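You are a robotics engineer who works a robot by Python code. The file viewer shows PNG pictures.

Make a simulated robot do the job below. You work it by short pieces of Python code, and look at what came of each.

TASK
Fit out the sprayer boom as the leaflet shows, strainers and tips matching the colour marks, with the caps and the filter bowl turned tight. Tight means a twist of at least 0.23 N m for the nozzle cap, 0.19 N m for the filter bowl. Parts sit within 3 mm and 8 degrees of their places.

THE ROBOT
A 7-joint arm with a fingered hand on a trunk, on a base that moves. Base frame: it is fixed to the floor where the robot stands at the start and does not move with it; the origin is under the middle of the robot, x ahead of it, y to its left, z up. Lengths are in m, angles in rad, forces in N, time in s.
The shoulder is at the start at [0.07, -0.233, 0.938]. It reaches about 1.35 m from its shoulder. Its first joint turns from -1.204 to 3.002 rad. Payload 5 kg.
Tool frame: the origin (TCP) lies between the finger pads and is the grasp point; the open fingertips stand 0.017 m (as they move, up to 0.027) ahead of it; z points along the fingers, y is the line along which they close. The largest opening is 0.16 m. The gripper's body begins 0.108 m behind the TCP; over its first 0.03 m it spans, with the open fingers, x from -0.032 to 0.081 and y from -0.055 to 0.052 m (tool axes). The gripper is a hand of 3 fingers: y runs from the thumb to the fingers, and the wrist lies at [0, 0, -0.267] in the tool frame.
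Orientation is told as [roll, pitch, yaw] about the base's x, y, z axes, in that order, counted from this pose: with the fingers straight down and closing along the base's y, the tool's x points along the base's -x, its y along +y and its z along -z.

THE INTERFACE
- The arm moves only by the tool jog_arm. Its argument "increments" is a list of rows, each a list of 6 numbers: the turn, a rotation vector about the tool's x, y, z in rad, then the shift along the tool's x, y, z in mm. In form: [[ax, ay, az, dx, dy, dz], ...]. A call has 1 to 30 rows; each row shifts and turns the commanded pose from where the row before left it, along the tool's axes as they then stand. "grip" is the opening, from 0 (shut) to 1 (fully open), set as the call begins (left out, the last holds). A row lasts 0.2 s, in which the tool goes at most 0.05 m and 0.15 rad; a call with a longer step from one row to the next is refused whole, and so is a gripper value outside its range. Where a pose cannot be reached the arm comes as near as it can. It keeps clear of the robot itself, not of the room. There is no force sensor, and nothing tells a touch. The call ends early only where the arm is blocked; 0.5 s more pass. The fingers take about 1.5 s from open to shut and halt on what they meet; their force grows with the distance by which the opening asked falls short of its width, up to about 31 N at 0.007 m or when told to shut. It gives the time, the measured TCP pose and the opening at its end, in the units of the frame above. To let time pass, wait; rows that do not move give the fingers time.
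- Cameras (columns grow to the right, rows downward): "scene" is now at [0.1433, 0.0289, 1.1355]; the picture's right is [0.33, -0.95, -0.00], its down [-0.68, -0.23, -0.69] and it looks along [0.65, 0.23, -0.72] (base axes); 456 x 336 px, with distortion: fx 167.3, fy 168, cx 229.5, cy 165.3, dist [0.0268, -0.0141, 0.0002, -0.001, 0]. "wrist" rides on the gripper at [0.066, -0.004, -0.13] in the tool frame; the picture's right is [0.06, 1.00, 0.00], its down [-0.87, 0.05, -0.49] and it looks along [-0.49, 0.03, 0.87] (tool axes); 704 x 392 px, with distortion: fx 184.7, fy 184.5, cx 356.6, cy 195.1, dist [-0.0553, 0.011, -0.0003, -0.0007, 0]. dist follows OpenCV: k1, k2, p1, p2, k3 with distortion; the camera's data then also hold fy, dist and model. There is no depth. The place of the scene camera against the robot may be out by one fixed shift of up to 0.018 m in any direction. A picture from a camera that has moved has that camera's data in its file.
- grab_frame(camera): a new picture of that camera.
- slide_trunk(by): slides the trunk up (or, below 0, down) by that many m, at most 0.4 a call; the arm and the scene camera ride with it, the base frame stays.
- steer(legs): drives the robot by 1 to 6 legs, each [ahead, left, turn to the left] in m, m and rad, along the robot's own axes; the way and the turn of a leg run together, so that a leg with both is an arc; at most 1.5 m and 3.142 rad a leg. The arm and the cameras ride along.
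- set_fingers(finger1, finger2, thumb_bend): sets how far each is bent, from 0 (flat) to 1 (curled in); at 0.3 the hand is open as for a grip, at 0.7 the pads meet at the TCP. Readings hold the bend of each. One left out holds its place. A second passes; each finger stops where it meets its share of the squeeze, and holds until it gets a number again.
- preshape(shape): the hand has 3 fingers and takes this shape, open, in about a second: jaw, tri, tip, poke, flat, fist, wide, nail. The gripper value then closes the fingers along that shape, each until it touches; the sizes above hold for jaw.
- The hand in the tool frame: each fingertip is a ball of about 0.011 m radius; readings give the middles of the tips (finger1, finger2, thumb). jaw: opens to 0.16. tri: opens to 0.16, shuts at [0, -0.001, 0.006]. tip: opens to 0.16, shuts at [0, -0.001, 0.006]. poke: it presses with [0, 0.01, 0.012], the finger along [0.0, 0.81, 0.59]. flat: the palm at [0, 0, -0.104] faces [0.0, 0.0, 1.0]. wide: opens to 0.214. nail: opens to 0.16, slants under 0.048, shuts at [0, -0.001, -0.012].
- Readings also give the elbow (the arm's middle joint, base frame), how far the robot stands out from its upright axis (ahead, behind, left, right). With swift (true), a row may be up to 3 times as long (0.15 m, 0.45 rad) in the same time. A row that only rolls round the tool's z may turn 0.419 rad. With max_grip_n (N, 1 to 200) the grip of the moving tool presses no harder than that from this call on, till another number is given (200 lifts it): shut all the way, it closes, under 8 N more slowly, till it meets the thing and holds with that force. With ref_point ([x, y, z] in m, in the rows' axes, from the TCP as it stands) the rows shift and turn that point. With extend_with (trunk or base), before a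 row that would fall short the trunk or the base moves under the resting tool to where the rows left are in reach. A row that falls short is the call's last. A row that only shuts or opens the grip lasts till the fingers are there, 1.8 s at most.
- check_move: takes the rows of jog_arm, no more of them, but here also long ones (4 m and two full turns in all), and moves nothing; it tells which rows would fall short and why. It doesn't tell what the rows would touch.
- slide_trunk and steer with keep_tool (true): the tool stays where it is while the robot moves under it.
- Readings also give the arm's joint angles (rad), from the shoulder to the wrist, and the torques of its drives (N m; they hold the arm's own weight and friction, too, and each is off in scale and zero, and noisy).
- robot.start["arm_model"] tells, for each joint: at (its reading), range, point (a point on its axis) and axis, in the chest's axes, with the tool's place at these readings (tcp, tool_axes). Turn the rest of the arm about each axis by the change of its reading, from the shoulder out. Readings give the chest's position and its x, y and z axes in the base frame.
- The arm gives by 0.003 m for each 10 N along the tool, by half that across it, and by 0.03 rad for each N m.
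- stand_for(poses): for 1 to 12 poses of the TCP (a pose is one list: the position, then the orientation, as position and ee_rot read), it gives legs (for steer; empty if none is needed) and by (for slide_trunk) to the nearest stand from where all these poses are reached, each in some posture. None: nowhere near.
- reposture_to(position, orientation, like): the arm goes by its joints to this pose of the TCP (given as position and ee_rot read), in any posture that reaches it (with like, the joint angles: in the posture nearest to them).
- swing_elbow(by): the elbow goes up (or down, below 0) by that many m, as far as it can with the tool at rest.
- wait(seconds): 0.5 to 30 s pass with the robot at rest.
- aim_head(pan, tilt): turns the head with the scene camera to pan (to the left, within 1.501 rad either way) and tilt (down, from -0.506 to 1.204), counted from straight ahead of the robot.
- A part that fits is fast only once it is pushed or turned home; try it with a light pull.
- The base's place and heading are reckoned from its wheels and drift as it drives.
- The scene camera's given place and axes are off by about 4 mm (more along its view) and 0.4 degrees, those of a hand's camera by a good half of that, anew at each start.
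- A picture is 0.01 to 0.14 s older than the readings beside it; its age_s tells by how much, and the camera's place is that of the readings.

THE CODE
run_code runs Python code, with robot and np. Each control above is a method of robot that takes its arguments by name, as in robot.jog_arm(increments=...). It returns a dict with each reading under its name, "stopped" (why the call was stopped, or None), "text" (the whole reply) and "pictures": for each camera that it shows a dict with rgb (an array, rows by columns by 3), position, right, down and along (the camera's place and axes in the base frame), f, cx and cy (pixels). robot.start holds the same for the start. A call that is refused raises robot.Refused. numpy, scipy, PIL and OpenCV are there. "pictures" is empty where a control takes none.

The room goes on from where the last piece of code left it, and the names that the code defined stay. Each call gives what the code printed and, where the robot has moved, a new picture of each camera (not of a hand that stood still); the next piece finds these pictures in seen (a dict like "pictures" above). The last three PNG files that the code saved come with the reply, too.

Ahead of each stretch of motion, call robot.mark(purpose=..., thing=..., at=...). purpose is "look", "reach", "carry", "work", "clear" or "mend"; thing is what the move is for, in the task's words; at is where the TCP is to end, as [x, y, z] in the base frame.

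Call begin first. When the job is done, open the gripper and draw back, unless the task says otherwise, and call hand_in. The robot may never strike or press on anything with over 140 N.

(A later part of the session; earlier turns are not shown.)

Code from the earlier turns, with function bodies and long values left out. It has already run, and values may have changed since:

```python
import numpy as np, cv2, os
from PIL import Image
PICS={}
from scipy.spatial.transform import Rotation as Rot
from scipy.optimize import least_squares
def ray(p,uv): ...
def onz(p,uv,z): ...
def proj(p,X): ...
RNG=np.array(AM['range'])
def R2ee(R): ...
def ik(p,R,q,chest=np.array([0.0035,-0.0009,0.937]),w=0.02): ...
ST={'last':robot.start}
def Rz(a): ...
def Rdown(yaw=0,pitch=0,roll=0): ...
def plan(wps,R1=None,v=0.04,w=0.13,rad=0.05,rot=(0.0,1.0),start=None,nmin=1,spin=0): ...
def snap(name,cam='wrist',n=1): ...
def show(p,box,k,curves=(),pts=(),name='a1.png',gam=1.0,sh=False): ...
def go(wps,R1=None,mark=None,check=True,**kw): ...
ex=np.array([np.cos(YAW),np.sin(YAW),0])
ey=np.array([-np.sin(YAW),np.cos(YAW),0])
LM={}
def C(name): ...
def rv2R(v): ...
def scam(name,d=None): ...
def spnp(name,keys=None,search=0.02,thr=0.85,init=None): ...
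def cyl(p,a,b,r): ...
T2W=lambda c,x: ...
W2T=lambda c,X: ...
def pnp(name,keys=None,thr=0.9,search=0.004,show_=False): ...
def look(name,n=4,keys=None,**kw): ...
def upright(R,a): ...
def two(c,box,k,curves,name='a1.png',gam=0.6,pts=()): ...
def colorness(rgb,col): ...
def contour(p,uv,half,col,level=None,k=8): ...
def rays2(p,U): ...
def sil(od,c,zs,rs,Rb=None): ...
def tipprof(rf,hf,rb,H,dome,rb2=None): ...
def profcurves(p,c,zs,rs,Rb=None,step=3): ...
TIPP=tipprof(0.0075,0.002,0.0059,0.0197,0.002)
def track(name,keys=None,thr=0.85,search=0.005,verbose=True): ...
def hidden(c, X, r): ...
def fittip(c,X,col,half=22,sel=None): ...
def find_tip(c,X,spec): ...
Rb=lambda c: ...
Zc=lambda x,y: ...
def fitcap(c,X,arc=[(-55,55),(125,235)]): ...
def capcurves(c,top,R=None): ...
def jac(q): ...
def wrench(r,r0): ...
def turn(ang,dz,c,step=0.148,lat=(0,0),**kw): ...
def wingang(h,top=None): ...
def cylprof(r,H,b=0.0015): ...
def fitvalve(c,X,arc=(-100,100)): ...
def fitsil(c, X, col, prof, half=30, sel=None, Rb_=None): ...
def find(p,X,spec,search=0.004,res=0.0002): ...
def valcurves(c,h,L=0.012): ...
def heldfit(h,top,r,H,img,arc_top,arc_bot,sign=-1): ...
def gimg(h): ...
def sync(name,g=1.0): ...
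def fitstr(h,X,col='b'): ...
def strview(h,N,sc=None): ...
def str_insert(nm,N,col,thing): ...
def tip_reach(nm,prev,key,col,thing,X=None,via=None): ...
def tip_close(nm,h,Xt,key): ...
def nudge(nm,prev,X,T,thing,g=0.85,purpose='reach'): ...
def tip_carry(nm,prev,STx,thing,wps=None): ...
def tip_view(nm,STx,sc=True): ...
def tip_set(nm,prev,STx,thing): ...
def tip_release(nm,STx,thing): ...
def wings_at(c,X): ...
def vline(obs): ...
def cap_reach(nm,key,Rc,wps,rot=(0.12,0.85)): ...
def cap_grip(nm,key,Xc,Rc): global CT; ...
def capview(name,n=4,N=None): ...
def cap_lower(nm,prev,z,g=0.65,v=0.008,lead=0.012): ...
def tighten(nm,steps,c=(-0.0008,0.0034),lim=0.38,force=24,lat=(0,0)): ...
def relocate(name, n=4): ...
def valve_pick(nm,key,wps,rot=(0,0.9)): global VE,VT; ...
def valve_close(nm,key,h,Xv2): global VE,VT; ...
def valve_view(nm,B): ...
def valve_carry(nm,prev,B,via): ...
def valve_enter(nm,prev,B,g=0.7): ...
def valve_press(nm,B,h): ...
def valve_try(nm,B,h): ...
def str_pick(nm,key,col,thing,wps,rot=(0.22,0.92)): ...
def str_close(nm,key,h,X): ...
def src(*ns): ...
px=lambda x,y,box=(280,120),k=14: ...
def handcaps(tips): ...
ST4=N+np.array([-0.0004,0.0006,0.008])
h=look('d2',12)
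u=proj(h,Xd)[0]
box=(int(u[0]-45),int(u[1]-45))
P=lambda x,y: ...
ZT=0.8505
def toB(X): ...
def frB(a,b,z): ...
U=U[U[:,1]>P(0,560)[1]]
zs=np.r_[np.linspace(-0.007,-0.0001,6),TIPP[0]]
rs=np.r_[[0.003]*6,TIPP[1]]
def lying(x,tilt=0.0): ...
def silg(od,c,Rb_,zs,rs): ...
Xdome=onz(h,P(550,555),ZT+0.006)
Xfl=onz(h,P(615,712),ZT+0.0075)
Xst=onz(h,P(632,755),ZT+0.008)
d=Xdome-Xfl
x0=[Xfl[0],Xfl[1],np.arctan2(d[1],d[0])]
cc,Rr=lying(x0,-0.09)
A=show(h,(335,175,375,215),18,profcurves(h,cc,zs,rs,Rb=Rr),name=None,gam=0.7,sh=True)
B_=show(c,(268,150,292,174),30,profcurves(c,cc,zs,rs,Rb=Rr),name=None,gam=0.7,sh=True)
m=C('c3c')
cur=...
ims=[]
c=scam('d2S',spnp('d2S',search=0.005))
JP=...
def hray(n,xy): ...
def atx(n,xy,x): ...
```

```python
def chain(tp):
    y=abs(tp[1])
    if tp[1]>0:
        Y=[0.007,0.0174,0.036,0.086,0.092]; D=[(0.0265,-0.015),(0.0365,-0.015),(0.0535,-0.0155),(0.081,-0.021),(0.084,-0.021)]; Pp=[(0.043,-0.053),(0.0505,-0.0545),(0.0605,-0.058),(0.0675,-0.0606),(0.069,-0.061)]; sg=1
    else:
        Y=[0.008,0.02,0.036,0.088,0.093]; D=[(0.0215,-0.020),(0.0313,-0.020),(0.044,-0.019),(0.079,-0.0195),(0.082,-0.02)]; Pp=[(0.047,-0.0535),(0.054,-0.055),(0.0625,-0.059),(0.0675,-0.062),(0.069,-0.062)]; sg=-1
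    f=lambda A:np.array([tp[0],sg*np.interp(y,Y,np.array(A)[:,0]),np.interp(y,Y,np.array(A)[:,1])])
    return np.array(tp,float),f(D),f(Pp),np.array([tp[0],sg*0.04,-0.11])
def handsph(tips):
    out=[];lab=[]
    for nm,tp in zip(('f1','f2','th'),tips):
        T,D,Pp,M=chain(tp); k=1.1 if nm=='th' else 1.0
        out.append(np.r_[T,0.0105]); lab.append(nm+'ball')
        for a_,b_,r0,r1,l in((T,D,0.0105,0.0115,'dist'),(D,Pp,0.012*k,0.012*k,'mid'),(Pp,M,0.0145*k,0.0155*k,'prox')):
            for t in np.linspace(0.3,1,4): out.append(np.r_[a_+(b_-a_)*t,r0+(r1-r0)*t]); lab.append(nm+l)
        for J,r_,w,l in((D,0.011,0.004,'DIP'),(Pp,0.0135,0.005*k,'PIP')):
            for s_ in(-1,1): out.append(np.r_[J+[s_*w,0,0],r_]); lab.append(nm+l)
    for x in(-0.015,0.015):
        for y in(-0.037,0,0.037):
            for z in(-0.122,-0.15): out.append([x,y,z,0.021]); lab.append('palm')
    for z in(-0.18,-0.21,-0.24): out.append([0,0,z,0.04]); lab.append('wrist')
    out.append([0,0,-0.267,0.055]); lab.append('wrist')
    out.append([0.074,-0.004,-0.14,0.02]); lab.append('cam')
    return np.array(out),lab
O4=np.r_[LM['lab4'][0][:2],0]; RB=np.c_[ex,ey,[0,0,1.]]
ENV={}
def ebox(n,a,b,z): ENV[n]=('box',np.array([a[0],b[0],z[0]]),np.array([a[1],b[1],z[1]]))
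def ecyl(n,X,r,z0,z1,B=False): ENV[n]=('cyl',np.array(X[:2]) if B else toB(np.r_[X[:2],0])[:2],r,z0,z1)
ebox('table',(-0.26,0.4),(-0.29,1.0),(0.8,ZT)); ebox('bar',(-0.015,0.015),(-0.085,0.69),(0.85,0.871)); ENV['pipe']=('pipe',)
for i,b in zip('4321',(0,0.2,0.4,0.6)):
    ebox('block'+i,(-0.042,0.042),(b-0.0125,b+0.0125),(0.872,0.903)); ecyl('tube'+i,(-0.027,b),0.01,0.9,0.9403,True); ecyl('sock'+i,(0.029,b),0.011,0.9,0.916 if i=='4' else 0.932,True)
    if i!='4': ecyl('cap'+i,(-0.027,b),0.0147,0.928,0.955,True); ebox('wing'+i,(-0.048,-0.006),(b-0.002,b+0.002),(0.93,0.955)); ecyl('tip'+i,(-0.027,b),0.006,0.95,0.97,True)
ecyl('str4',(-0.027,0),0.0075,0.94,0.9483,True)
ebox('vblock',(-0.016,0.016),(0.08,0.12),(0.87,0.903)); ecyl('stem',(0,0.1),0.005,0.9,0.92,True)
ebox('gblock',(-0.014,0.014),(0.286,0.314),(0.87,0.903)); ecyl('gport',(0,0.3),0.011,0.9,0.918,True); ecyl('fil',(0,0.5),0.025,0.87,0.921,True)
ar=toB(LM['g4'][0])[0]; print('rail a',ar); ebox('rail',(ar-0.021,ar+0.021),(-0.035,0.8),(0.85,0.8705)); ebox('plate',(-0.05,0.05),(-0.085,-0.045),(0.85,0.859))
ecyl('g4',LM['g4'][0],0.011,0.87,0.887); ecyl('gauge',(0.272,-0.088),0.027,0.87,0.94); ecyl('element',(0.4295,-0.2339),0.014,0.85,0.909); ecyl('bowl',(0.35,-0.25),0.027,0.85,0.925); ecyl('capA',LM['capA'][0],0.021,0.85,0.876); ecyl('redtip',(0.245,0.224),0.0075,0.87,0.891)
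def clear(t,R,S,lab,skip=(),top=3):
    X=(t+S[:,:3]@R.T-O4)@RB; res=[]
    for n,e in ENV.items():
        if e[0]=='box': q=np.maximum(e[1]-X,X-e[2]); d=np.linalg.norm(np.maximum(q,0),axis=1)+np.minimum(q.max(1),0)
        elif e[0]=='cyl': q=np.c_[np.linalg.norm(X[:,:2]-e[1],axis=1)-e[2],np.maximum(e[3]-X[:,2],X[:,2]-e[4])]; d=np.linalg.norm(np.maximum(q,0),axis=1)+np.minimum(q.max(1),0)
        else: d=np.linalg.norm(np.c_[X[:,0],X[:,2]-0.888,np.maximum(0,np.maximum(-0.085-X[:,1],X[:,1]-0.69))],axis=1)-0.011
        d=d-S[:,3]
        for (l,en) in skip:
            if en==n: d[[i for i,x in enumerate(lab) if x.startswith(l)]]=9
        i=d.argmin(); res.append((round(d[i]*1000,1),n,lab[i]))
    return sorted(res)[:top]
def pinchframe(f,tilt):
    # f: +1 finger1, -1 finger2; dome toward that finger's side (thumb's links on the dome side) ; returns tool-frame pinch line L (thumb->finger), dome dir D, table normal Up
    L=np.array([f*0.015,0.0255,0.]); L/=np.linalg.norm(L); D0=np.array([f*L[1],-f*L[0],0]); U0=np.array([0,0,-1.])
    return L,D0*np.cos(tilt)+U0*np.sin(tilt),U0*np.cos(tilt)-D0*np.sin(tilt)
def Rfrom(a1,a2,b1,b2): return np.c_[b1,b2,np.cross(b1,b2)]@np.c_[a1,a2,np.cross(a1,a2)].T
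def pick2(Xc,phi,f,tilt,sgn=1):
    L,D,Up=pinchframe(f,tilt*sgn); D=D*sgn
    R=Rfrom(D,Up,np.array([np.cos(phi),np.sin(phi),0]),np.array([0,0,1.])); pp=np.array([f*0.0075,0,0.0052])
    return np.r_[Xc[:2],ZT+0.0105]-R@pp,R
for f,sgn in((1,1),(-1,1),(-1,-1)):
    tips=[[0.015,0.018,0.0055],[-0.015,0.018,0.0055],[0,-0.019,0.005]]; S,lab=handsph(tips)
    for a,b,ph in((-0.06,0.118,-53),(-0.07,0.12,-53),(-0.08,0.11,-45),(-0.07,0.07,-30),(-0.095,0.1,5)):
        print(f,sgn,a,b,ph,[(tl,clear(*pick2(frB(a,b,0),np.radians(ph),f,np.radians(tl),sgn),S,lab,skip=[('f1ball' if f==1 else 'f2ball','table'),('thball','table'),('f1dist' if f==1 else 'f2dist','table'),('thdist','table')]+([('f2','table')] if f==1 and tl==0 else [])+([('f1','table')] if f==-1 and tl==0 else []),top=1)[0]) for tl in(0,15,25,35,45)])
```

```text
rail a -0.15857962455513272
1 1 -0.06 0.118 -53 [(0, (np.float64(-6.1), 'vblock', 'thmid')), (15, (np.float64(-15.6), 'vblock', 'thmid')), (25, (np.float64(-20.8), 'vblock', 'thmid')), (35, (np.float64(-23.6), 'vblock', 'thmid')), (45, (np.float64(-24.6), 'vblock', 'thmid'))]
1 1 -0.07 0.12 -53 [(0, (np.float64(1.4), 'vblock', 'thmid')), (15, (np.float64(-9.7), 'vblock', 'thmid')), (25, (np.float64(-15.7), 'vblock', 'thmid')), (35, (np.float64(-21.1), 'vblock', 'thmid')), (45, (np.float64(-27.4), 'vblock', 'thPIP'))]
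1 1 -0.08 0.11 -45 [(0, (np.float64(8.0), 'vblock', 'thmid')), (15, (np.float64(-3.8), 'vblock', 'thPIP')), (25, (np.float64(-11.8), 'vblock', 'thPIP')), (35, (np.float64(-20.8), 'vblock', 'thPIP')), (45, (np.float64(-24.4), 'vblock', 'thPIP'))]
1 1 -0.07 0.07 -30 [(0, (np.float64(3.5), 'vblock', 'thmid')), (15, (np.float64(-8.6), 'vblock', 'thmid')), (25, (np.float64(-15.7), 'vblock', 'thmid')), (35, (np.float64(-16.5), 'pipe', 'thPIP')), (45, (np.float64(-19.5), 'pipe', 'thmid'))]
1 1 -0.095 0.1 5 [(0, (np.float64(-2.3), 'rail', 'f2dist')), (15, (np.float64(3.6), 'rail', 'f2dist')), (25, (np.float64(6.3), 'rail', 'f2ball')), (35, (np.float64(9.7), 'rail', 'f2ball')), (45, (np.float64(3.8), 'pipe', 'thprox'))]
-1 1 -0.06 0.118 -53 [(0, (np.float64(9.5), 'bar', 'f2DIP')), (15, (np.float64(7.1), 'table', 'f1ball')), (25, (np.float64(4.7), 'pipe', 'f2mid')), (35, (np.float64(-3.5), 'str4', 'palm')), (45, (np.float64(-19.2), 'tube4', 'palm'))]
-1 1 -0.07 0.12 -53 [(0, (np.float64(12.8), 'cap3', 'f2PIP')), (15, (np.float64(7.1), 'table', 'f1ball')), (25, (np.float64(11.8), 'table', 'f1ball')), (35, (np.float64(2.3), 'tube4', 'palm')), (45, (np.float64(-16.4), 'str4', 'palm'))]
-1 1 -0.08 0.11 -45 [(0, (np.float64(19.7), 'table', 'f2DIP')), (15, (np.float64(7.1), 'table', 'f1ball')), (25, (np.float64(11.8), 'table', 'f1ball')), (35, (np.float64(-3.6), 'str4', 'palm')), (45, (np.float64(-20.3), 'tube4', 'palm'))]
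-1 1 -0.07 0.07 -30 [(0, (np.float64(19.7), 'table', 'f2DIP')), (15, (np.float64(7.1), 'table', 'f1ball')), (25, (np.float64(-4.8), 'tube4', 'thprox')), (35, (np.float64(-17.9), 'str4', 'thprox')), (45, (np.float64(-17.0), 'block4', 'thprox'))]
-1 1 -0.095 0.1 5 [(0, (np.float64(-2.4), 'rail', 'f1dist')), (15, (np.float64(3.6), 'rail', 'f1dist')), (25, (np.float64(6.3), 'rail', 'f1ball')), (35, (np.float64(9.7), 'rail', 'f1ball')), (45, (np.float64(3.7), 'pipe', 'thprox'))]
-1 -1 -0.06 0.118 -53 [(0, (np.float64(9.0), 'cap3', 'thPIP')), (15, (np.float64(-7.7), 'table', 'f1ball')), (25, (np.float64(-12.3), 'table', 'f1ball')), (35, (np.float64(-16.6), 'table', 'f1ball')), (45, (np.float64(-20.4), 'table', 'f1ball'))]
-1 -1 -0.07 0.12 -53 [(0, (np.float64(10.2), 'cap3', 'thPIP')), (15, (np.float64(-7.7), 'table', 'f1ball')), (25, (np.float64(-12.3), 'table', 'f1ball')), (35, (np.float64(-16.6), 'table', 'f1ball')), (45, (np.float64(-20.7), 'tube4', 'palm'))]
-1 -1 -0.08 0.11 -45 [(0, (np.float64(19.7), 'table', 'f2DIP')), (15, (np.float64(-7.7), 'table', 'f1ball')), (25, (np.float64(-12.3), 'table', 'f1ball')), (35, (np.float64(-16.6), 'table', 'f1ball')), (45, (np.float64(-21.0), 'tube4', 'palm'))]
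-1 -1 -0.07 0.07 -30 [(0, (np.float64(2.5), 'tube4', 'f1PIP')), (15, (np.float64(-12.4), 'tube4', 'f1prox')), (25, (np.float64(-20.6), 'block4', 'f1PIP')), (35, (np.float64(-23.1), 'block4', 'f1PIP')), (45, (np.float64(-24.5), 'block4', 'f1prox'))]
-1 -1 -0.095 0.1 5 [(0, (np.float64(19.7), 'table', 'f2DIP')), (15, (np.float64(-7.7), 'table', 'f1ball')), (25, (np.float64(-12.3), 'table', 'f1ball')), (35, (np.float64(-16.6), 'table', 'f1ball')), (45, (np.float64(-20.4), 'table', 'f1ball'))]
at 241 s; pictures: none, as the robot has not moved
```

```python
def place2(base,az,f,tilt,sgn=1,s=0.010,dl=0.0038):
    L,D,Up=pinchframe(f,tilt*sgn); D=D*sgn
    # dome dir -> world up ; -Up (fingers' forward) -> azimuth az
    R=Rfrom(D,-Up,np.array([0,0,1.]),np.array([np.cos(az),np.sin(az),0])); pb=np.array([f*0.0075,0,0.0052])-Up*dl-D*s
    return base-R@pb,R
def rowsto(poses,start=None):
    p,R=start or ST['cmd']; rows=[]
    for t,Rn in poses:
        rows.append(list(map(float,np.r_[Rot.from_matrix(R.T@Rn).as_rotvec(),R.T@(t-p)*1000]))); p,R=t,Rn
    return rows
CH=np.array([-0.2368,0.1519,1.0463]); qn=np.array(ST['last']['joint angles'])
def marg(t,R,q0=qn):
    q,e=ik(t,R,q0,CH); return round(float(np.minimum(q-RNG[:,0],RNG[:,1]-q).min()),2) if e<0.01 else -round(e,2),np.round(q,2).tolist()
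for yi in(0.03,0.05,0.09):
    S,lab=handsph([[0.015,yi,0.0055],[-0.015,0.013,0.0055],[0,-0.0125,0.005]])
    for az in(-80,-53,-30,0):
        t,R=place2(ST4,np.radians(az),-1,np.radians(27))
        print(yi,az,clear(t,R,S,lab,skip=[('f2ball','str4'),('thball','str4'),('f2dist','str4'),('thdist','str4')]),marg(t,R) if yi==0.03 else '')
t,R=pick2(frB(-0.068,0.12,0),np.radians(-53),-1,np.radians(27)); print('pick',marg(t,R),np.degrees(R2ee(R)))
# drag
S,lab=handsph([[0.015,0.091,0.006],[-0.015,0.091,0.006],[0,-0.092,0.005]]); TH=np.array([0,-0.092,0.005])
for yaw in(95,70,50,30):
  for tl in(8,12,16):
    R=Rdown(np.radians(yaw))@rv2R(np.array([-np.radians(tl),0,0]))
    o=[clear(frB(a,b,0.8735)-R@TH,R,S,lab,top=2) for a,b in((-0.0285,0.069),(-0.045,0.097),(-0.065,0.125))]
    print(yaw,tl,'finger z',(R@np.array([0,0.183,0]))[2].round(3),o,marg(frB(-0.03,0.07,0.8735)-R@TH,R)[0])
```

```text
0.03 -80 [(np.float64(4.0), 'tube4', 'f1ball'), (np.float64(7.6), 'stem', 'f1PIP'), (np.float64(10.8), 'str4', 'f1ball')] (0.0, [2.52, -0.2, -2.57, 2.11, -1.41, 0.46, 2.37])
0.03 -53 [(np.float64(4.2), 'tube4', 'f1ball'), (np.float64(11.0), 'str4', 'f1ball'), (np.float64(16.6), 'block4', 'f1ball')] (0.08, [2.6, -0.12, -2.49, 2.4, -1.34, 0.04, 2.36])
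0.03 -30 [(np.float64(4.3), 'tube4', 'f1ball'), (np.float64(11.0), 'str4', 'f1ball'), (np.float64(11.9), 'gauge', 'cam')] (np.float64(-0.28), [2.68, -0.05, -2.57, 2.51, -1.16, -0.31, 2.15])
0.03 0 [(np.float64(4.2), 'tube4', 'f1ball'), (np.float64(6.9), 'gauge', 'f1prox'), (np.float64(10.9), 'str4', 'f1ball')] (np.float64(-0.71), [2.7, 0.74, -2.57, 2.51, -0.83, -0.59, 0.95])
0.05 -80 [(np.float64(5.4), 'stem', 'f1PIP'), (np.float64(7.9), 'tube4', 'f2ball'), (np.float64(8.7), 'pipe', 'f1ball')] 
0.05 -53 [(np.float64(8.0), 'tube4', 'f2ball'), (np.float64(11.3), 'pipe', 'f1ball'), (np.float64(14.0), 'vblock', 'f1DIP')] 
0.05 -30 [(np.float64(8.0), 'tube4', 'thball'), (np.float64(11.9), 'gauge', 'cam'), (np.float64(20.1), 'pipe', 'f1ball')] 
0.05 0 [(np.float64(6.4), 'gauge', 'f1prox'), (np.float64(7.9), 'tube4', 'thball'), (np.float64(16.8), 'block4', 'f1ball')] 
0.09 -80 [(np.float64(3.9), 'stem', 'f1PIP'), (np.float64(7.9), 'tube4', 'f2ball'), (np.float64(11.1), 'vblock', 'f1mid')] 
0.09 -53 [(np.float64(-5.0), 'pipe', 'f1ball'), (np.float64(-1.8), 'vblock', 'f1DIP'), (np.float64(3.3), 'stem', 'f1mid')] 
0.09 -30 [(np.float64(-4.3), 'vblock', 'f1ball'), (np.float64(-1.1), 'pipe', 'f1ball'), (np.float64(8.0), 'tube4', 'thball')] 
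0.09 0 [(np.float64(6.0), 'gauge', 'f1prox'), (np.float64(7.9), 'tube4', 'thball'), (np.float64(23.5), 'str4', 'f2DIP')] 
pick (0.37, [2.09, 0.83, -1.94, 2.09, -1.1, 0.69, 1.77]) [ 14.4851  23.036  -19.5675]
95 8 finger z 0.025 [[(np.float64(3.2), 'bar', 'thball'), (np.float64(6.2), 'vblock', 'thball')], [(np.float64(12.5), 'table', 'thball'), (np.float64(18.5), 'vblock', 'thball')], [(np.float64(12.5), 'table', 'thball'), (np.float64(38.8), 'vblock', 'thball')]] 0.26
95 12 finger z 0.038 [[(np.float64(3.2), 'bar', 'thball'), (np.float64(6.2), 'vblock', 'thball')], [(np.float64(12.5), 'table', 'thball'), (np.float64(18.5), 'vblock', 'thball')], [(np.float64(12.5), 'table', 'thball'), (np.float64(38.8), 'vblock', 'thball')]] 0.26
95 16 finger z 0.05 [[(np.float64(3.2), 'bar', 'thball'), (np.float64(6.2), 'vblock', 'thball')], [(np.float64(12.5), 'table', 'thball'), (np.float64(18.5), 'vblock', 'thball')], [(np.float64(12.5), 'table', 'thball'), (np.float64(38.8), 'vblock', 'thball')]] 0.26
70 8 finger z 0.025 [[(np.float64(3.2), 'bar', 'thball'), (np.float64(6.2), 'vblock', 'thball')], [(np.float64(12.5), 'table', 'thball'), (np.float64(18.5), 'vblock', 'thball')], [(np.float64(12.5), 'table', 'thball'), (np.float64(38.8), 'vblock', 'thball')]] 0.28
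70 12 finger z 0.038 [[(np.float64(3.2), 'bar', 'thball'), (np.float64(5.4), 'vblock', 'thDIP')], [(np.float64(12.5), 'table', 'thball'), (np.float64(18.5), 'vblock', 'thball')], [(np.float64(12.5), 'table', 'thball'), (np.float64(38.8), 'vblock', 'thball')]] 0.3
70 16 finger z 0.05 [[(np.float64(3.2), 'bar', 'thball'), (np.float64(4.1), 'vblock', 'thDIP')], [(np.float64(12.5), 'table', 'thball'), (np.float64(18.5), 'vblock', 'thball')], [(np.float64(12.5), 'table', 'thball'), (np.float64(38.8), 'vblock', 'thball')]] 0.3
50 8 finger z 0.025 [[(np.float64(3.2), 'bar', 'thball'), (np.float64(4.0), 'vblock', 'thDIP')], [(np.float64(12.5), 'table', 'thball'), (np.float64(17.0), 'rail', 'f2ball')], [(np.float64(12.5), 'table', 'thball'), (np.float64(17.2), 'rail', 'f2ball')]] 0.31
50 12 finger z 0.038 [[(np.float64(3.1), 'vblock', 'thDIP'), (np.float64(3.2), 'bar', 'thball')], [(np.float64(12.5), 'table', 'thball'), (np.float64(18.5), 'vblock', 'thball')], [(np.float64(12.5), 'table', 'thball'), (np.float64(29.6), 'rail', 'f2ball')]] 0.33
50 16 finger z 0.05 [[(np.float64(2.4), 'vblock', 'thDIP'), (np.float64(3.2), 'bar', 'thball')], [(np.float64(12.5), 'table', 'thball'), (np.float64(17.5), 'vblock', 'thDIP')], [(np.float64(12.5), 'table', 'thball'), (np.float64(38.6), 'vblock', 'thDIP')]] 0.33
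30 8 finger z 0.025 [[(np.float64(1.2), 'vblock', 'thDIP'), (np.float64(3.2), 'bar', 'thball')], [(np.float64(12.5), 'table', 'thball'), (np.float64(17.0), 'rail', 'f1ball')], [(np.float64(12.5), 'table', 'thball'), (np.float64(17.0), 'rail', 'f1ball')]] 0.34
30 12 finger z 0.038 [[(np.float64(1.0), 'vblock', 'thDIP'), (np.float64(3.2), 'bar', 'thball')], [(np.float64(12.5), 'table', 'thball'), (np.float64(16.6), 'vblock', 'thDIP')], [(np.float64(12.5), 'table', 'thball'), (np.float64(29.6), 'rail', 'f1ball')]] 0.35
30 16 finger z 0.05 [[(np.float64(1.1), 'vblock', 'thDIP'), (np.float64(3.2), 'bar', 'thball')], [(np.float64(12.5), 'table', 'thball'), (np.float64(15.8), 'vblock', 'thDIP')], [(np.float64(12.5), 'table', 'thball'), (np.float64(36.8), 'vblock', 'thDIP')]] 0.36
at 241 s; pictures: none, as the robot has not moved
```

```python
def pathclear(wps,R1,tips,skip=(),**pk):
    S,lab=handsph(tips); rows,P,Rs=plan(wps,R1,**pk); out=[]
    for i in range(len(P)-1):
        for s_ in(0.5,1.0):
            t=P[i]+(P[i+1]-P[i])*s_; R=Rs[i]@rv2R(np.array(rows[i][:3])*s_); c_=clear(t,R,S,lab,skip,top=1)[0]; out.append((float(c_[0]),i,c_[1],c_[2]))
    print('path rows',len(rows),'min clearance',sorted(out)[:2]); return min(out)[0]
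OPEN=[[0.015,0.091,0.006],[-0.015,0.091,0.006],[0,-0.092,0.005]]
Rd=Rdown(np.radians(88))@rv2R(np.array([-np.radians(12),0,0]))
h=sync('d2',0.6); tgt=frB(-0.0335,0.069,0.897)-Rd@TH
wps=[tgt+[0.0,-0.003,0.065],tgt]
if pathclear(wps,Rd,OPEN,v=0.025,rad=0.03,rot=(0,0.6))>5:
    robot.mark(purpose='mend',thing='yellow tip',at=list(map(float,tgt)))
    r=robot.preshape(shape='jaw')
    r=go(wps,Rd,mark=('mend','yellow tip'),grip=1.0,v=0.025,rad=0.03,rot=(0,0.6)); print(r['fingertips'])
    h=look('d3',10); u=proj(h,Xfl)[0]
    two(h,(u[0]-35,u[1]-45,u[0]+35,u[1]+25),10,profcurves(h,cc,zs,rs,Rb=Rr),gam=0.7)
```

```text
path rows 9 min clearance [(10.2, 8, 'vblock', 'thball'), (10.3, 8, 'vblock', 'thball')]
t 244.3 pos [ 0.3043 -0.0235  0.9209] rot [0.207, 0.001, 1.538] w 0.1596 | meas-cmd mm [ 1.6  1.1 -0.1] mrad [-1. -2.  2.] stopped None
   q [2.466, 0.623, -2.194, 2.197, -1.152, 0.745, -0.089] tau [32.37, -9.17, 11.2, -7.84, -0.2, 0.11, -0.5]
[[0.0149, 0.09, 0.0054], [-0.0155, 0.0905, 0.0058], [0.0001, -0.0923, 0.0052]]
  pnp [-0.3  0.   0.4  0.2  0.2 -1. ] n4b(0.0,-0.1) g4(0.0,0.3)
d3 est [ 0.3036 -0.0241  0.9213] [ 0.2074 -0.      1.536 ] est-cmd [0.9 0.5 0.2] [-0. -2.  0.]
at 244 s; pictures: scene, wrist, a1.png
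```

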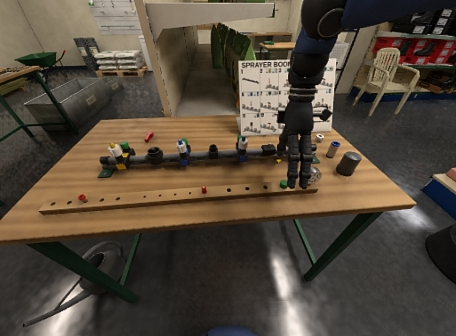

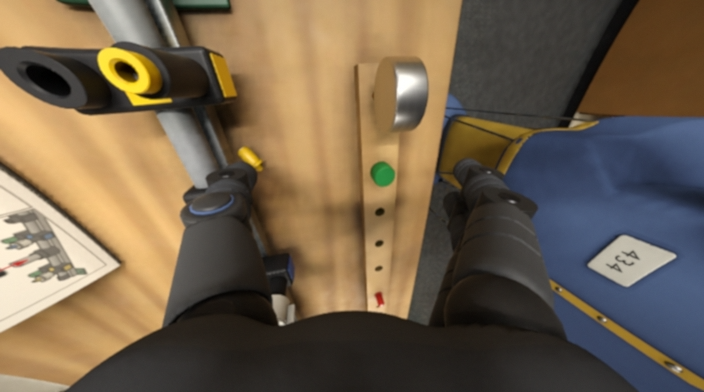

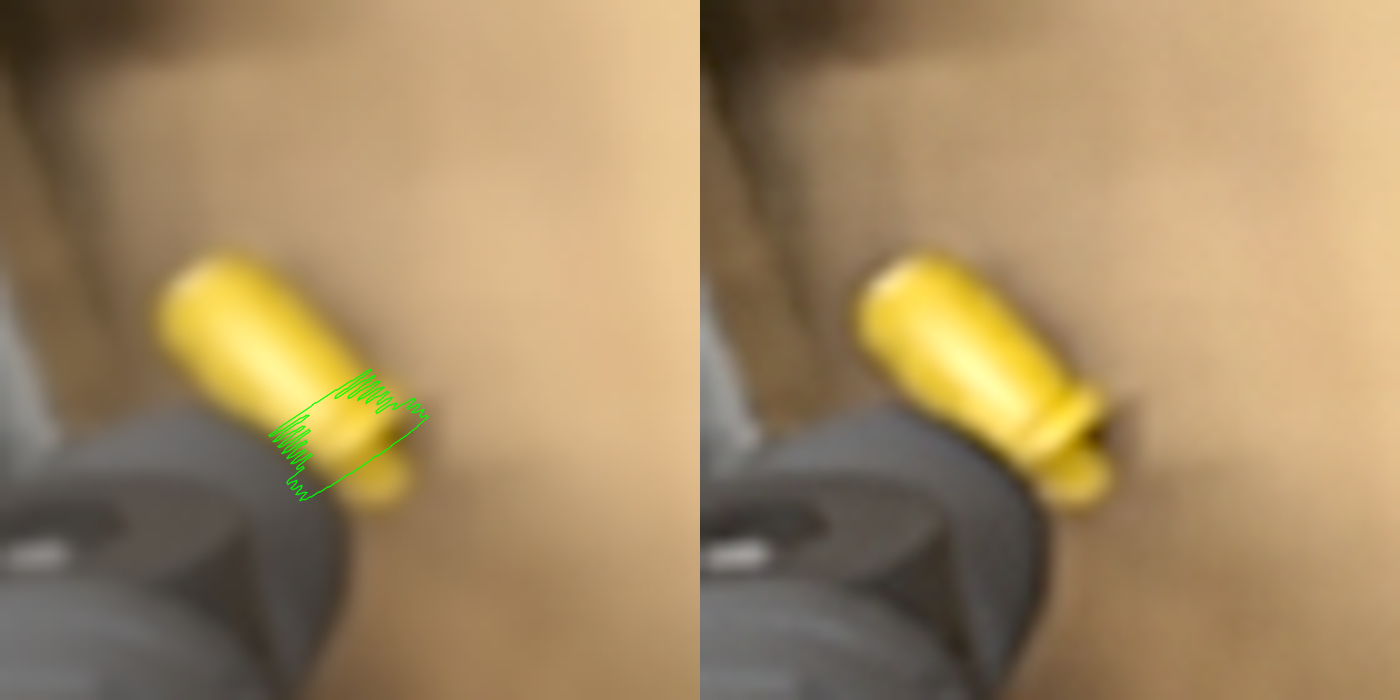

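```python
TPC=[[(-0.0055,0.0024),(-0.0045,0.003),(0,0.003)],[(0,0.0074),(0.002,0.0074)],[(0.002,0.006),(0.015,0.006),(0.0185,0.0052),(0.020,0.004)]]
def tiphulls(c,base,ax):
    ax=ax/np.linalg.norm(ax); e1=np.cross(ax,[0.3,0.5,0.1]); e1/=np.linalg.norm(e1); e2=np.cross(ax,e1); a=np.linspace(0,2*np.pi,40,endpoint=False); ring=np.cos(a)[:,None]*e1+np.sin(a)[:,None]*e2
    return [cv2.convexHull(proj(c,np.concatenate([base+s*ax+r*ring for s,r in pc])).astype(np.float32)) for pc in TPC]
def tipcur(c,base,ax): return [np.vstack([H[:,0],H[:1,0]]) for H in tiphulls(c,base,ax)]
def tipres(c,U,base,ax):
    Hs=tiphulls(c,base,ax); return np.array([max(cv2.pointPolygonTest(H,(float(u[0]),float(u[1])),True) for H in Hs) for u in U])
def ycont(c,uv,half=22,grey=True,lev=0.5):
    x0,y0=int(uv[0])-half,int(uv[1])-half; a=c['rgb'][y0:y0+2*half,x0:x0+2*half].astype(np.float32); k=8
    yv=(a[...,1]-a[...,2])/255; A=cv2.resize(yv,None,fx=k,fy=k,interpolation=cv2.INTER_CUBIC)
    bg=np.percentile(yv,60); fg=np.percentile(yv,98.5); level=bg+lev*(fg-bg)
    cs,_=cv2.findContours((A>level).astype(np.uint8),cv2.RETR_EXTERNAL,cv2.CHAIN_APPROX_NONE)
    pt=((uv[0]-x0+.5)*k,(uv[1]-y0+.5)*k); q=max(cs,key=lambda q:cv2.pointPolygonTest(q,pt,True))[::6,0].astype(float); U=(q+.5)/k-.5+[x0,y0]
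    return U
def occl(c,U,m=0.002):
    S,_=handsph(c['r']['fingertips']); S=S[:-17]; o,d=rays2(c,U); o=W2T(c,o); d=d@c['R']; d/=np.linalg.norm(d,axis=1)[:,None]
    q=S[None,:,:3]-o; s_=(q*d[:,None]).sum(2); return (np.linalg.norm(q-s_[...,None]*d[:,None],axis=2)-S[None,:,3]).min(1)<m
axof=lambda az,el:np.array([np.cos(az)*np.cos(el),np.sin(az)*np.cos(el),np.sin(el)])
def fitlying(views,x0,freez=False):
    def f(x):
        z=x[3] if freez else ZT+0.0074
        return np.r_[np.concatenate([tipres(c,U,np.array([x[0],x[1],z]),axof(x[2],-0.095))+x[4] for c,U in views]),(x[3]-ZT-0.0074)*100,x[4]*3]
    so=least_squares(f,np.r_[x0[:3],ZT+0.0074,0],x_scale=[.001,.001,.05,.001,.3],diff_step=None,jac=lambda x:np.stack([(f(x+d)-f(x-d))/(2*d.sum()) for d in np.diag([2e-4,2e-4,0.01,2e-4,0.05])],1),loss='soft_l1',f_scale=0.4)
    x=so.x; b=np.array([x[0],x[1],x[3] if freez else ZT+0.0074]); print('base',b,toB(b),'az %.1f'%np.degrees(x[2]),'bleed %.2f rms %.2f'%(x[4],np.std(so.fun))); return b,axof(x[2],-0.095),x
c2=C('d2'); U2=ycont(c2,proj(c2,cc+0.009*Rr[:,2])[0],10,lev=0.35); U2=U2[U2[:,1]>proj(c2,cc+0.018*Rr[:,2])[0][1]]
U3=ycont(h,proj(h,cc+0.009*Rr[:,2])[0],22,lev=0.35); U3=U3[~occl(h,U3)]
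for vs,fz in(([(c2,U2)],False),([(h,U3)],False),([(c2,U2),(h,U3)],True)): Bt,At,xt=fitlying(vs,x0,fz)
A=show(h,(228,135,278,185),14,tipcur(h,Bt,At),pts=[U3],name=None,gam=0.7); B_=show(c2,(340,180,365,205),28,tipcur(c2,Bt,At),pts=[U2],name=None,gam=0.7)
Image.fromarray(np.hstack([A,B_])).save('a1.png')
print('thumb ball',toB(T2W(h,TH)))
```

```text
base [ 0.392  -0.0217  0.8579] [-0.0326  0.075   0.8579] az -62.3 bleed -0.51 rms 0.44
base [ 0.3925 -0.0214  0.8579] [-0.032   0.0752  0.8579] az -57.7 bleed -0.00 rms 0.31
base [ 0.3906 -0.0231  0.8627] [-0.0341  0.0737  0.8627] az -56.5 bleed -0.42 rms 0.44
thumb ball [-0.0325  0.0695  0.8974]
at 244 s; pictures: a1.png
```

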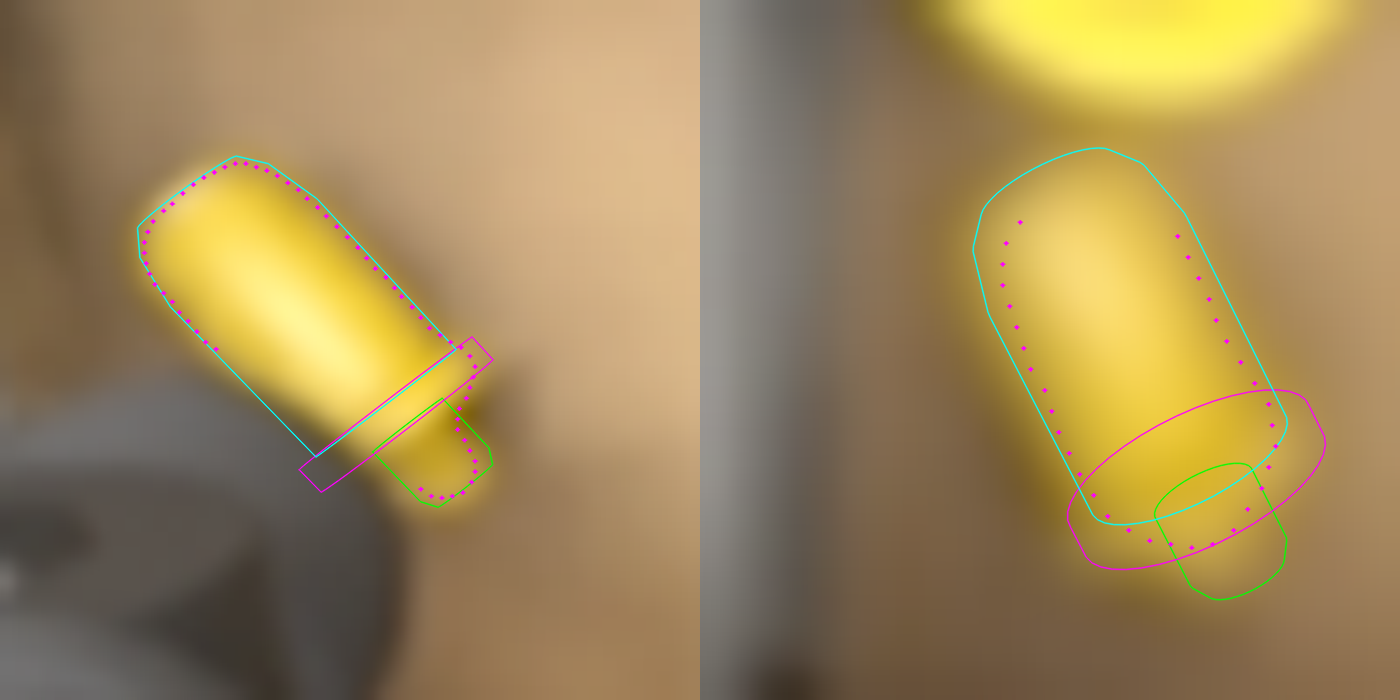

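```python
Bt=np.array([0.3922,-0.0216,0.8579]); az=np.radians(-59); At=axof(az,-0.095); nb=np.array([-np.sin(az),np.cos(az),0])  # toward the boom
ball=Bt+0.0085*At+0.001*nb; ball[2]=0.8718; print(toB(ball))
h=sync('d3',0.7); FREE=ST['last']; tgt=ball-Rd@TH
r=go([tgt+[0,0,0.012],tgt],Rd,mark=('mend','yellow tip'),v=0.005,rad=0.004); wrench(r,FREE); print(r['fingertips'])
def dragview(nm,B0,az0):
    h=look(nm,8); bl=T2W(h,h['r']['fingertips'][2]); print('thumb ball',bl,toB(bl))
    U=ycont(h,proj(h,B0+0.015*axof(az0,-0.095))[0],22,lev=0.35); U=U[~occl(h,U,0.0012)]
    b,a_,x=fitlying([(h,U)],[B0[0],B0[1],az0]); n_=np.array([-np.sin(x[2]),np.cos(x[2]),0]); print('ball along %.1f toward boom %.1f'%((bl-b)@axof(x[2],0)*1000,(bl-b)@n_*1000))
    u=proj(h,b)[0]; two(h,(u[0]-35,u[1]-40,u[0]+30,u[1]+25),11,tipcur(h,b,a_),pts=[U],gam=0.7); return h,b,x[2]
h,B1,az1=dragview('d4',Bt,az)
```

```text
[-0.0278  0.0679  0.8718]
t 246.2 pos [ 0.3088 -0.0257  0.8951] rot [0.201, -0.001, 1.537] w 0.1595 | meas-cmd mm [ 0.3 -0.5 -0.7] mrad [ 1. -8.  1.] stopped None
   q [2.431, 0.625, -2.21, 2.204, -1.131, 0.693, -0.082] tau [30.82, -8.79, 10.01, -7.16, -0.21, 0.14, -0.47]
   push N [-0.3 -0.2 -2.9] twist(cw) 0.03
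[[0.0149, 0.09, 0.0054], [-0.0155, 0.0905, 0.0058], [0.0001, -0.0923, 0.0052]]
  pnp [-0.1  0.3  0.2  0.   0.  -0. ] g4(0.0,0.0)
d4 est [ 0.3079 -0.0254  0.8955] [ 0.2009 -0.0007  1.5373] est-cmd [-0.6 -0.2 -0.4] [ 0. -9.  1.]
thumb ball [ 0.3973 -0.0285  0.8719] [-0.0279  0.0678  0.8719]
base [ 0.3928 -0.0211  0.8579] [-0.0317  0.0755  0.8579] az -60.9 bleed -0.06 rms 0.38
ball along 8.6 toward boom 0.3
at 246 s; pictures: scene, wrist, a1.png
```

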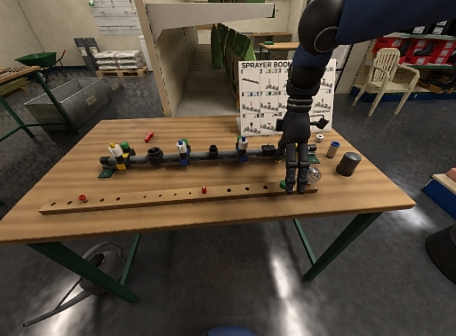

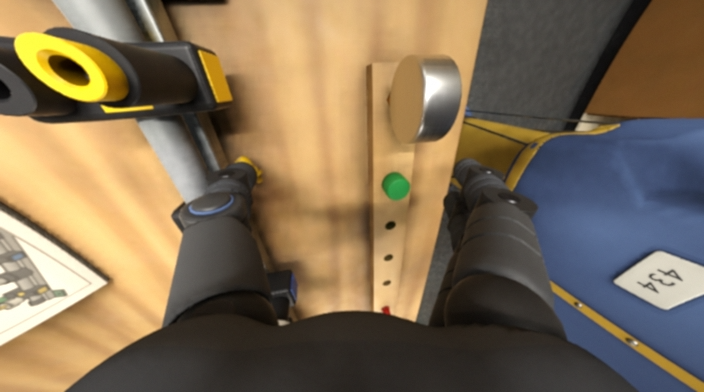

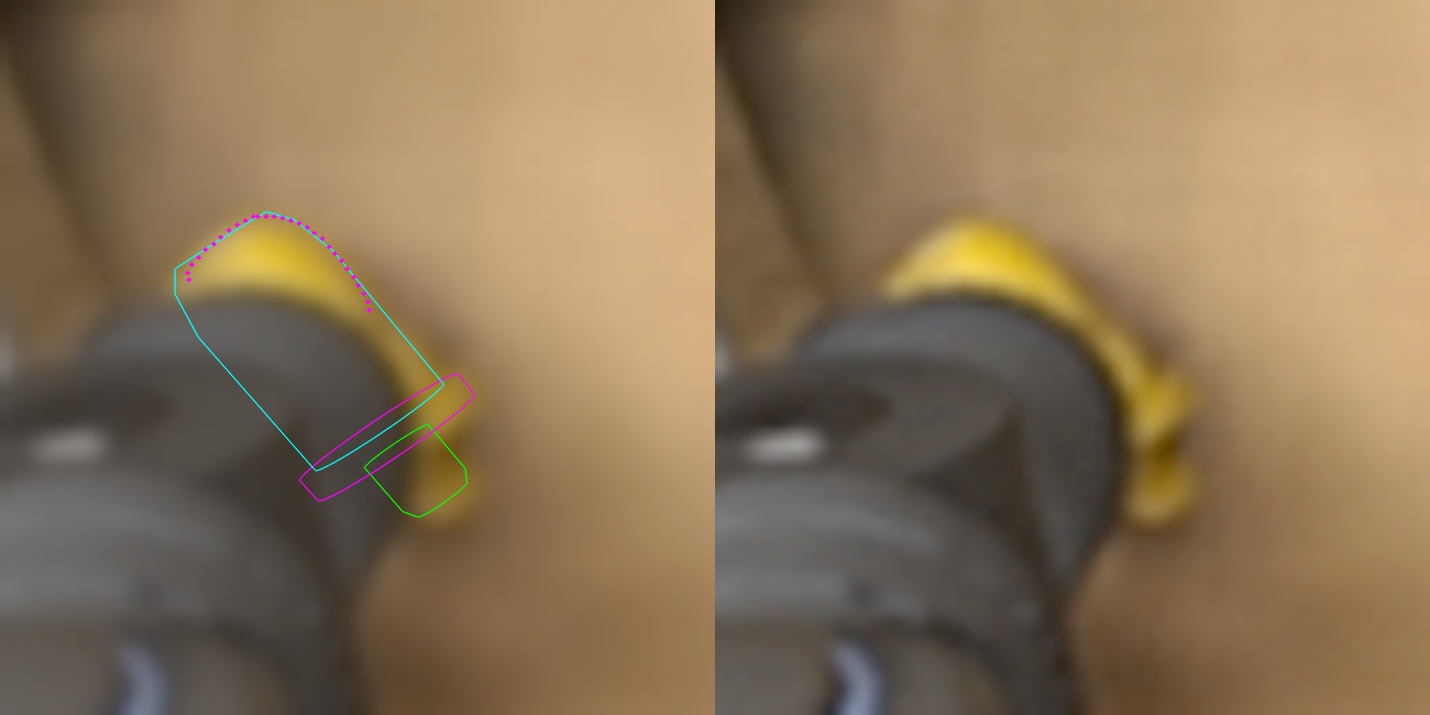

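```python
pc,_=ST['cmd']; dv=axof(np.radians(125),0)
r=go([pc+0.003*dv+[0,0,-0.0007],pc+0.032*dv+[0,0,-0.0007]],mark=('mend','yellow tip'),v=0.005,rad=0.001); wrench(r,FREE); print(r['fingertips'])
h,B1,az1=dragview('d5',Bt+0.031*dv,az)
```

```text
t 248.4 pos [0.2908 0.0009 0.896 ] rot [0.198, 0.0, 1.533] w 0.1595 | meas-cmd mm [ 0.6 -0.1  0.9] mrad [ -0. -11.  -3.] stopped None
   q [2.424, 0.599, -2.168, 2.239, -1.101, 0.693, 0.007] tau [30.65, -7.58, 9.97, -6.63, 0.35, 0.64, -0.62]
   push N [-1.5  0.7 -3.2] twist(cw) -0.12
[[0.0149, 0.09, 0.0054], [-0.0155, 0.0905, 0.0058], [-0.0001, -0.0913, 0.0055]]
  pnp [-0.4  0.1  0.2 -0.   0.  -0. ] g4(0.0,0.0)
d5 est [0.2903 0.001  0.8965] [0.1988 0.0002 1.5329] est-cmd [0.1 0.  1.4] [ -1. -11.  -3.]
thumb ball [ 0.3786 -0.0022  0.8731] [-0.0443  0.0955  0.8731]
base [0.3766 0.0044 0.8579] [-0.0458  0.1023  0.8579] az -61.6 bleed 0.02 rms 0.36
ball along 6.8 toward boom -1.3
at 248 s; pictures: scene, wrist, a1.png
```

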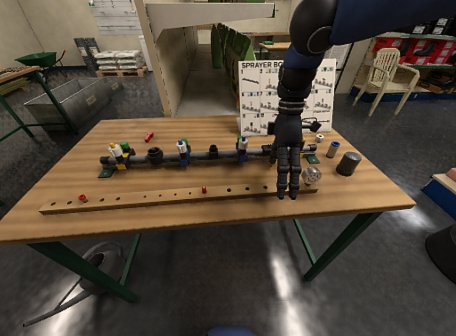

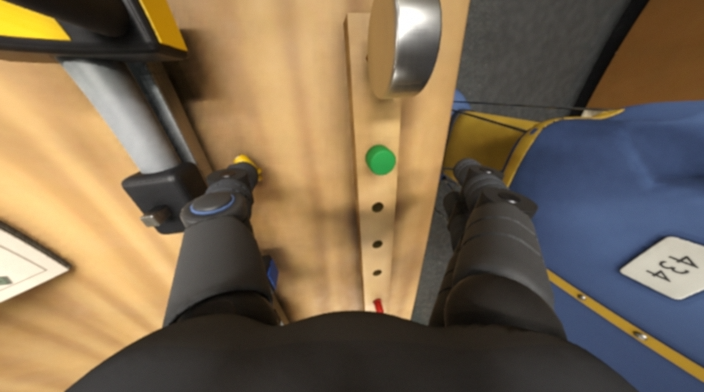

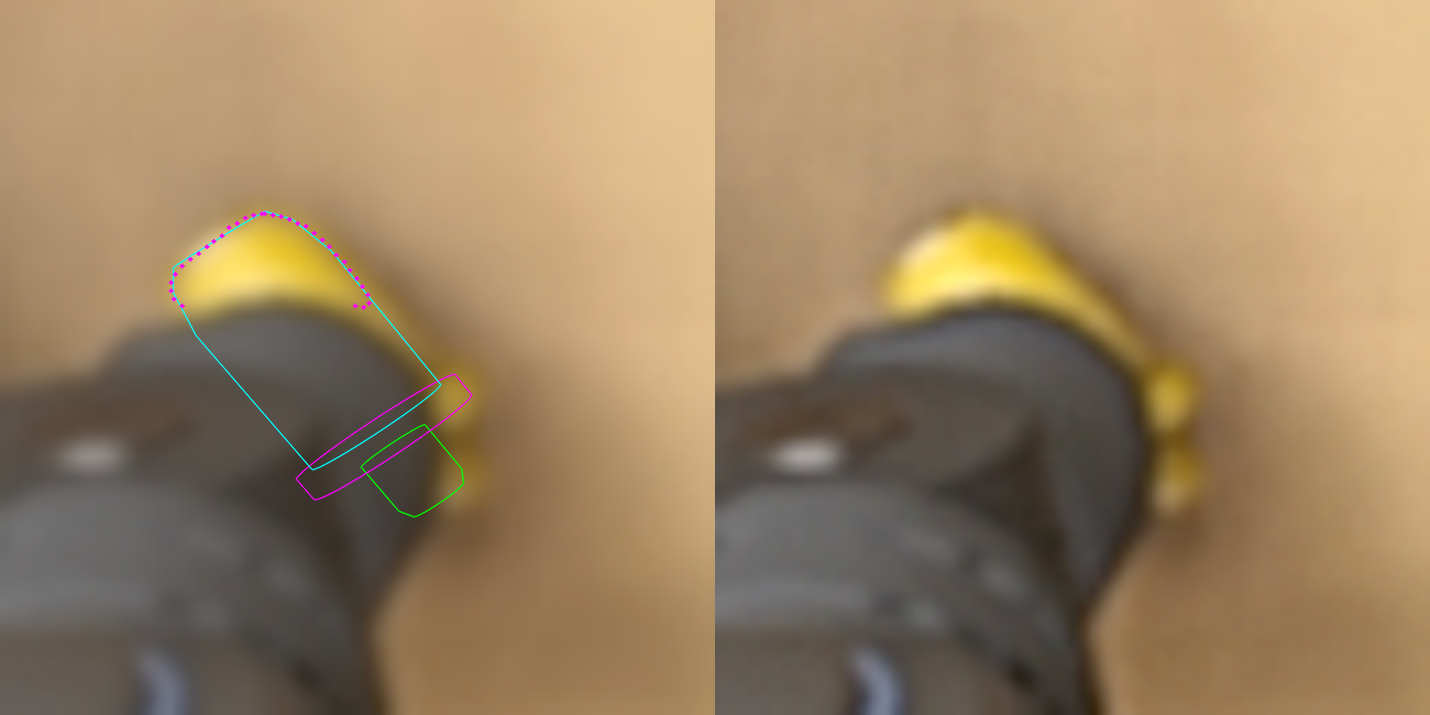

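```python
SK=[('f2ball','table'),('thball','table'),('f2dist','table'),('thdist','table')]
for tips in ([[0.015,0.0185,0.0055],[-0.015,0.0185,0.0055],[0,-0.019,0.005]],[[0.015,0.04,0.0055],[-0.015,0.013,0.0055],[0,-0.0125,0.005]]):
  S,lab=handsph(tips)
  for dd in(0.02,0.03,0.04,0.05,0.06,0.07):
    Xc=B1+0.0095*axof(az1,0)+dd*axof(np.radians(120),0)
    print(dd,toB(Xc)[:2],[(tl,[(float(x[0]),)+x[1:] for x in clear(*pick2(Xc,np.radians(-60),-1,np.radians(tl)),S,lab,skip=SK,top=1)]) for tl in(20,25,30,35)])
```

```text
0.02 [-0.0505  0.1117] [(20, [(-5.3, 'pipe', 'f2mid')]), (25, [(-6.4, 'pipe', 'f2mid')]), (30, [(-7.8, 'vblock', 'f2mid')]), (35, [(-10.8, 'vblock', 'f2mid')])]
0.03 [-0.0547  0.1207] [(20, [(-1.4, 'pipe', 'f2mid')]), (25, [(-2.6, 'pipe', 'f2mid')]), (30, [(-3.8, 'pipe', 'f2mid')]), (35, [(-5.2, 'pipe', 'f2mid')])]
0.04 [-0.059   0.1298] [(20, [(2.6, 'pipe', 'f2mid')]), (25, [(1.4, 'pipe', 'f2mid')]), (30, [(0.1, 'pipe', 'f2mid')]), (35, [(-1.3, 'pipe', 'f2mid')])]
0.05 [-0.0632  0.1388] [(20, [(3.6, 'cap3', 'f1PIP')]), (25, [(5.4, 'pipe', 'f2mid')]), (30, [(4.1, 'pipe', 'f2mid')]), (35, [(2.7, 'pipe', 'f2mid')])]
0.06 [-0.0674  0.1479] [(20, [(-1.8, 'cap3', 'f1PIP')]), (25, [(1.6, 'cap3', 'f1PIP')]), (30, [(5.1, 'cap3', 'f1PIP')]), (35, [(6.5, 'pipe', 'f2mid')])]
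0.07 [-0.0717  0.1569] [(20, [(-5.2, 'cap3', 'f2PIP')]), (25, [(-3.2, 'cap3', 'f1PIP')]), (30, [(-0.5, 'cap3', 'f1PIP')]), (35, [(3.2, 'cap3', 'f1PIP')])]
0.02 [-0.0505  0.1117] [(20, [(-4.7, 'vblock', 'f2DIP')]), (25, [(-8.0, 'vblock', 'f2mid')]), (30, [(-11.4, 'vblock', 'f2mid')]), (35, [(-12.7, 'vblock', 'f2mid')])]
0.03 [-0.0547  0.1207] [(20, [(0.9, 'pipe', 'f2mid')]), (25, [(-0.4, 'pipe', 'f2mid')]), (30, [(-2.5, 'vblock', 'f2mid')]), (35, [(-5.8, 'vblock', 'f2mid')])]
0.04 [-0.059   0.1298] [(20, [(-4.2, 'block3', 'f1DIP')]), (25, [(-1.7, 'block3', 'f1DIP')]), (30, [(1.7, 'block3', 'f1DIP')]), (35, [(0.9, 'pipe', 'f2mid')])]
0.05 [-0.0632  0.1388] [(20, [(-9.6, 'block3', 'f1DIP')]), (25, [(-8.1, 'block3', 'f1dist')]), (30, [(-6.0, 'block3', 'f1dist')]), (35, [(-2.3, 'block3', 'f1dist')])]
0.06 [-0.0674  0.1479] [(20, [(-11.0, 'cap3', 'f1PIP')]), (25, [(-7.3, 'block3', 'f1DIP')]), (30, [(-8.8, 'block3', 'f1DIP')]), (35, [(-9.3, 'block3', 'f1DIP')])]
0.07 [-0.0717  0.1569] [(20, [(-13.1, 'cap3', 'f1PIP')]), (25, [(-12.4, 'cap3', 'f1PIP')]), (30, [(-9.1, 'cap3', 'f1PIP')]), (35, [(-6.0, 'block3', 'f1DIP')])]
at 248 s; pictures: none, as the robot has not moved
```

```python
S,lab=handsph([[0.015,0.0195,0.0055],[-0.015,0.0195,0.0055],[0,-0.02,0.005]]); So,labo=handsph(OPEN)
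b0=T2W(h,TH); Xc0=B1+0.0095*axof(az1,0)
def arc(Ln,turn_,n=10,a0=np.radians(119)):
    P=[np.zeros(3)]; 
    for i in range(n): P.append(P[-1]+Ln/n*axof(a0+turn_*(i+.5)/n,0))
    return np.array(P)
for Ln in(0.035,0.045,0.055,0.065):
  for tn in(15,25,35,45):
    A_=arc(Ln,np.radians(tn)); Xc=Xc0+A_[-1]; Re=Rz(np.radians(tn))@Rd
    cd=clear(b0+A_[-1]-Re@TH,Re,So,labo,skip=[('th','table')],top=1)[0]
    print(Ln,tn,toB(Xc)[:2].round(3),'drag',float(cd[0]),cd[1],[(tl,)+[(float(x[0]),)+x[1:] for x in clear(*pick2(Xc,np.radians(-60+tn),-1,np.radians(tl)),S,lab,skip=SK+[('f1','table')],top=1)][0] for tl in(20,28,35)])
```

```text
0.035 15 [-0.06   0.123] drag 35.6 vblock [(20, 9.5, 'pipe', 'f2mid'), (28, 6.5, 'pipe', 'f2mid'), (35, 3.6, 'pipe', 'f2mid')]
0.035 25 [-0.063  0.121] drag 27.6 gauge [(20, 14.8, 'cap3', 'f2PIP'), (28, 12.9, 'pipe', 'f2mid'), (35, 8.9, 'pipe', 'f2mid')]
0.035 35 [-0.065  0.119] drag 6.3 gauge [(20, 12.6, 'cap3', 'f2PIP'), (28, 15.7, 'table', 'thDIP'), (35, 12.8, 'pipe', 'f2PIP')]
0.035 45 [-0.067  0.117] drag -5.6 gauge [(20, 13.2, 'cap3', 'f2PIP'), (28, 13.3, 'pipe', 'thPIP'), (35, 7.1, 'pipe', 'thPIP')]
0.045 15 [-0.065  0.132] drag 41.6 bar [(20, 9.4, 'cap3', 'f2PIP'), (28, 11.3, 'pipe', 'f2mid'), (35, 7.8, 'pipe', 'f2mid')]
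0.045 25 [-0.069  0.129] drag 35.3 gauge [(20, 8.2, 'cap3', 'f2PIP'), (28, 12.5, 'cap3', 'f2PIP'), (35, 12.0, 'pipe', 'f2PIP')]
0.045 35 [-0.071  0.127] drag 14.7 gauge [(20, 7.6, 'cap3', 'f2PIP'), (28, 9.8, 'cap3', 'f2PIP'), (35, 12.8, 'table', 'thDIP')]
0.045 45 [-0.074  0.124] drag -2.7 gauge [(20, 11.1, 'cap3', 'f2PIP'), (28, 9.8, 'cap3', 'f2PIP'), (35, 10.6, 'cap3', 'f2PIP')]
0.055 15 [-0.071  0.14 ] drag 44.1 block3 [(20, 2.4, 'cap3', 'f2PIP'), (28, 7.8, 'cap3', 'f2PIP'), (35, 11.3, 'pipe', 'f2PIP')]
0.055 25 [-0.075  0.137] drag 43.3 gauge [(20, 2.1, 'cap3', 'f2PIP'), (28, 6.2, 'cap3', 'f2PIP'), (35, 9.8, 'cap3', 'f2PIP')]
0.055 35 [-0.078  0.134] drag 23.3 gauge [(20, 4.7, 'cap3', 'f2PIP'), (28, 5.0, 'cap3', 'f2PIP'), (35, 7.2, 'cap3', 'f2PIP')]
0.055 45 [-0.081  0.13 ] drag 3.2 gauge [(20, 11.4, 'cap3', 'f2PIP'), (28, 8.1, 'cap3', 'f2PIP'), (35, 7.2, 'cap3', 'f2PIP')]
0.065 15 [-0.076  0.149] drag 40.8 block3 [(20, -2.9, 'cap3', 'f2PIP'), (28, 0.7, 'cap3', 'f2PIP'), (35, 5.0, 'block3', 'f2dist')]
0.065 25 [-0.08   0.145] drag 44.4 rail [(20, -1.6, 'cap3', 'f2PIP'), (28, 0.3, 'cap3', 'f2PIP'), (35, 4.0, 'cap3', 'f2PIP')]
0.065 35 [-0.084  0.141] drag 31.8 gauge [(20, 4.6, 'wing3', 'f2PIP'), (28, 2.5, 'cap3', 'f2PIP'), (35, 3.0, 'cap3', 'f2PIP')]
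0.065 45 [-0.088  0.137] drag 10.7 gauge [(20, 10.4, 'wing3', 'f2PIP'), (28, 8.2, 'cap3', 'f2prox'), (35, 5.8, 'cap3', 'f2prox')]
at 248 s; pictures: none, as the robot has not moved
```

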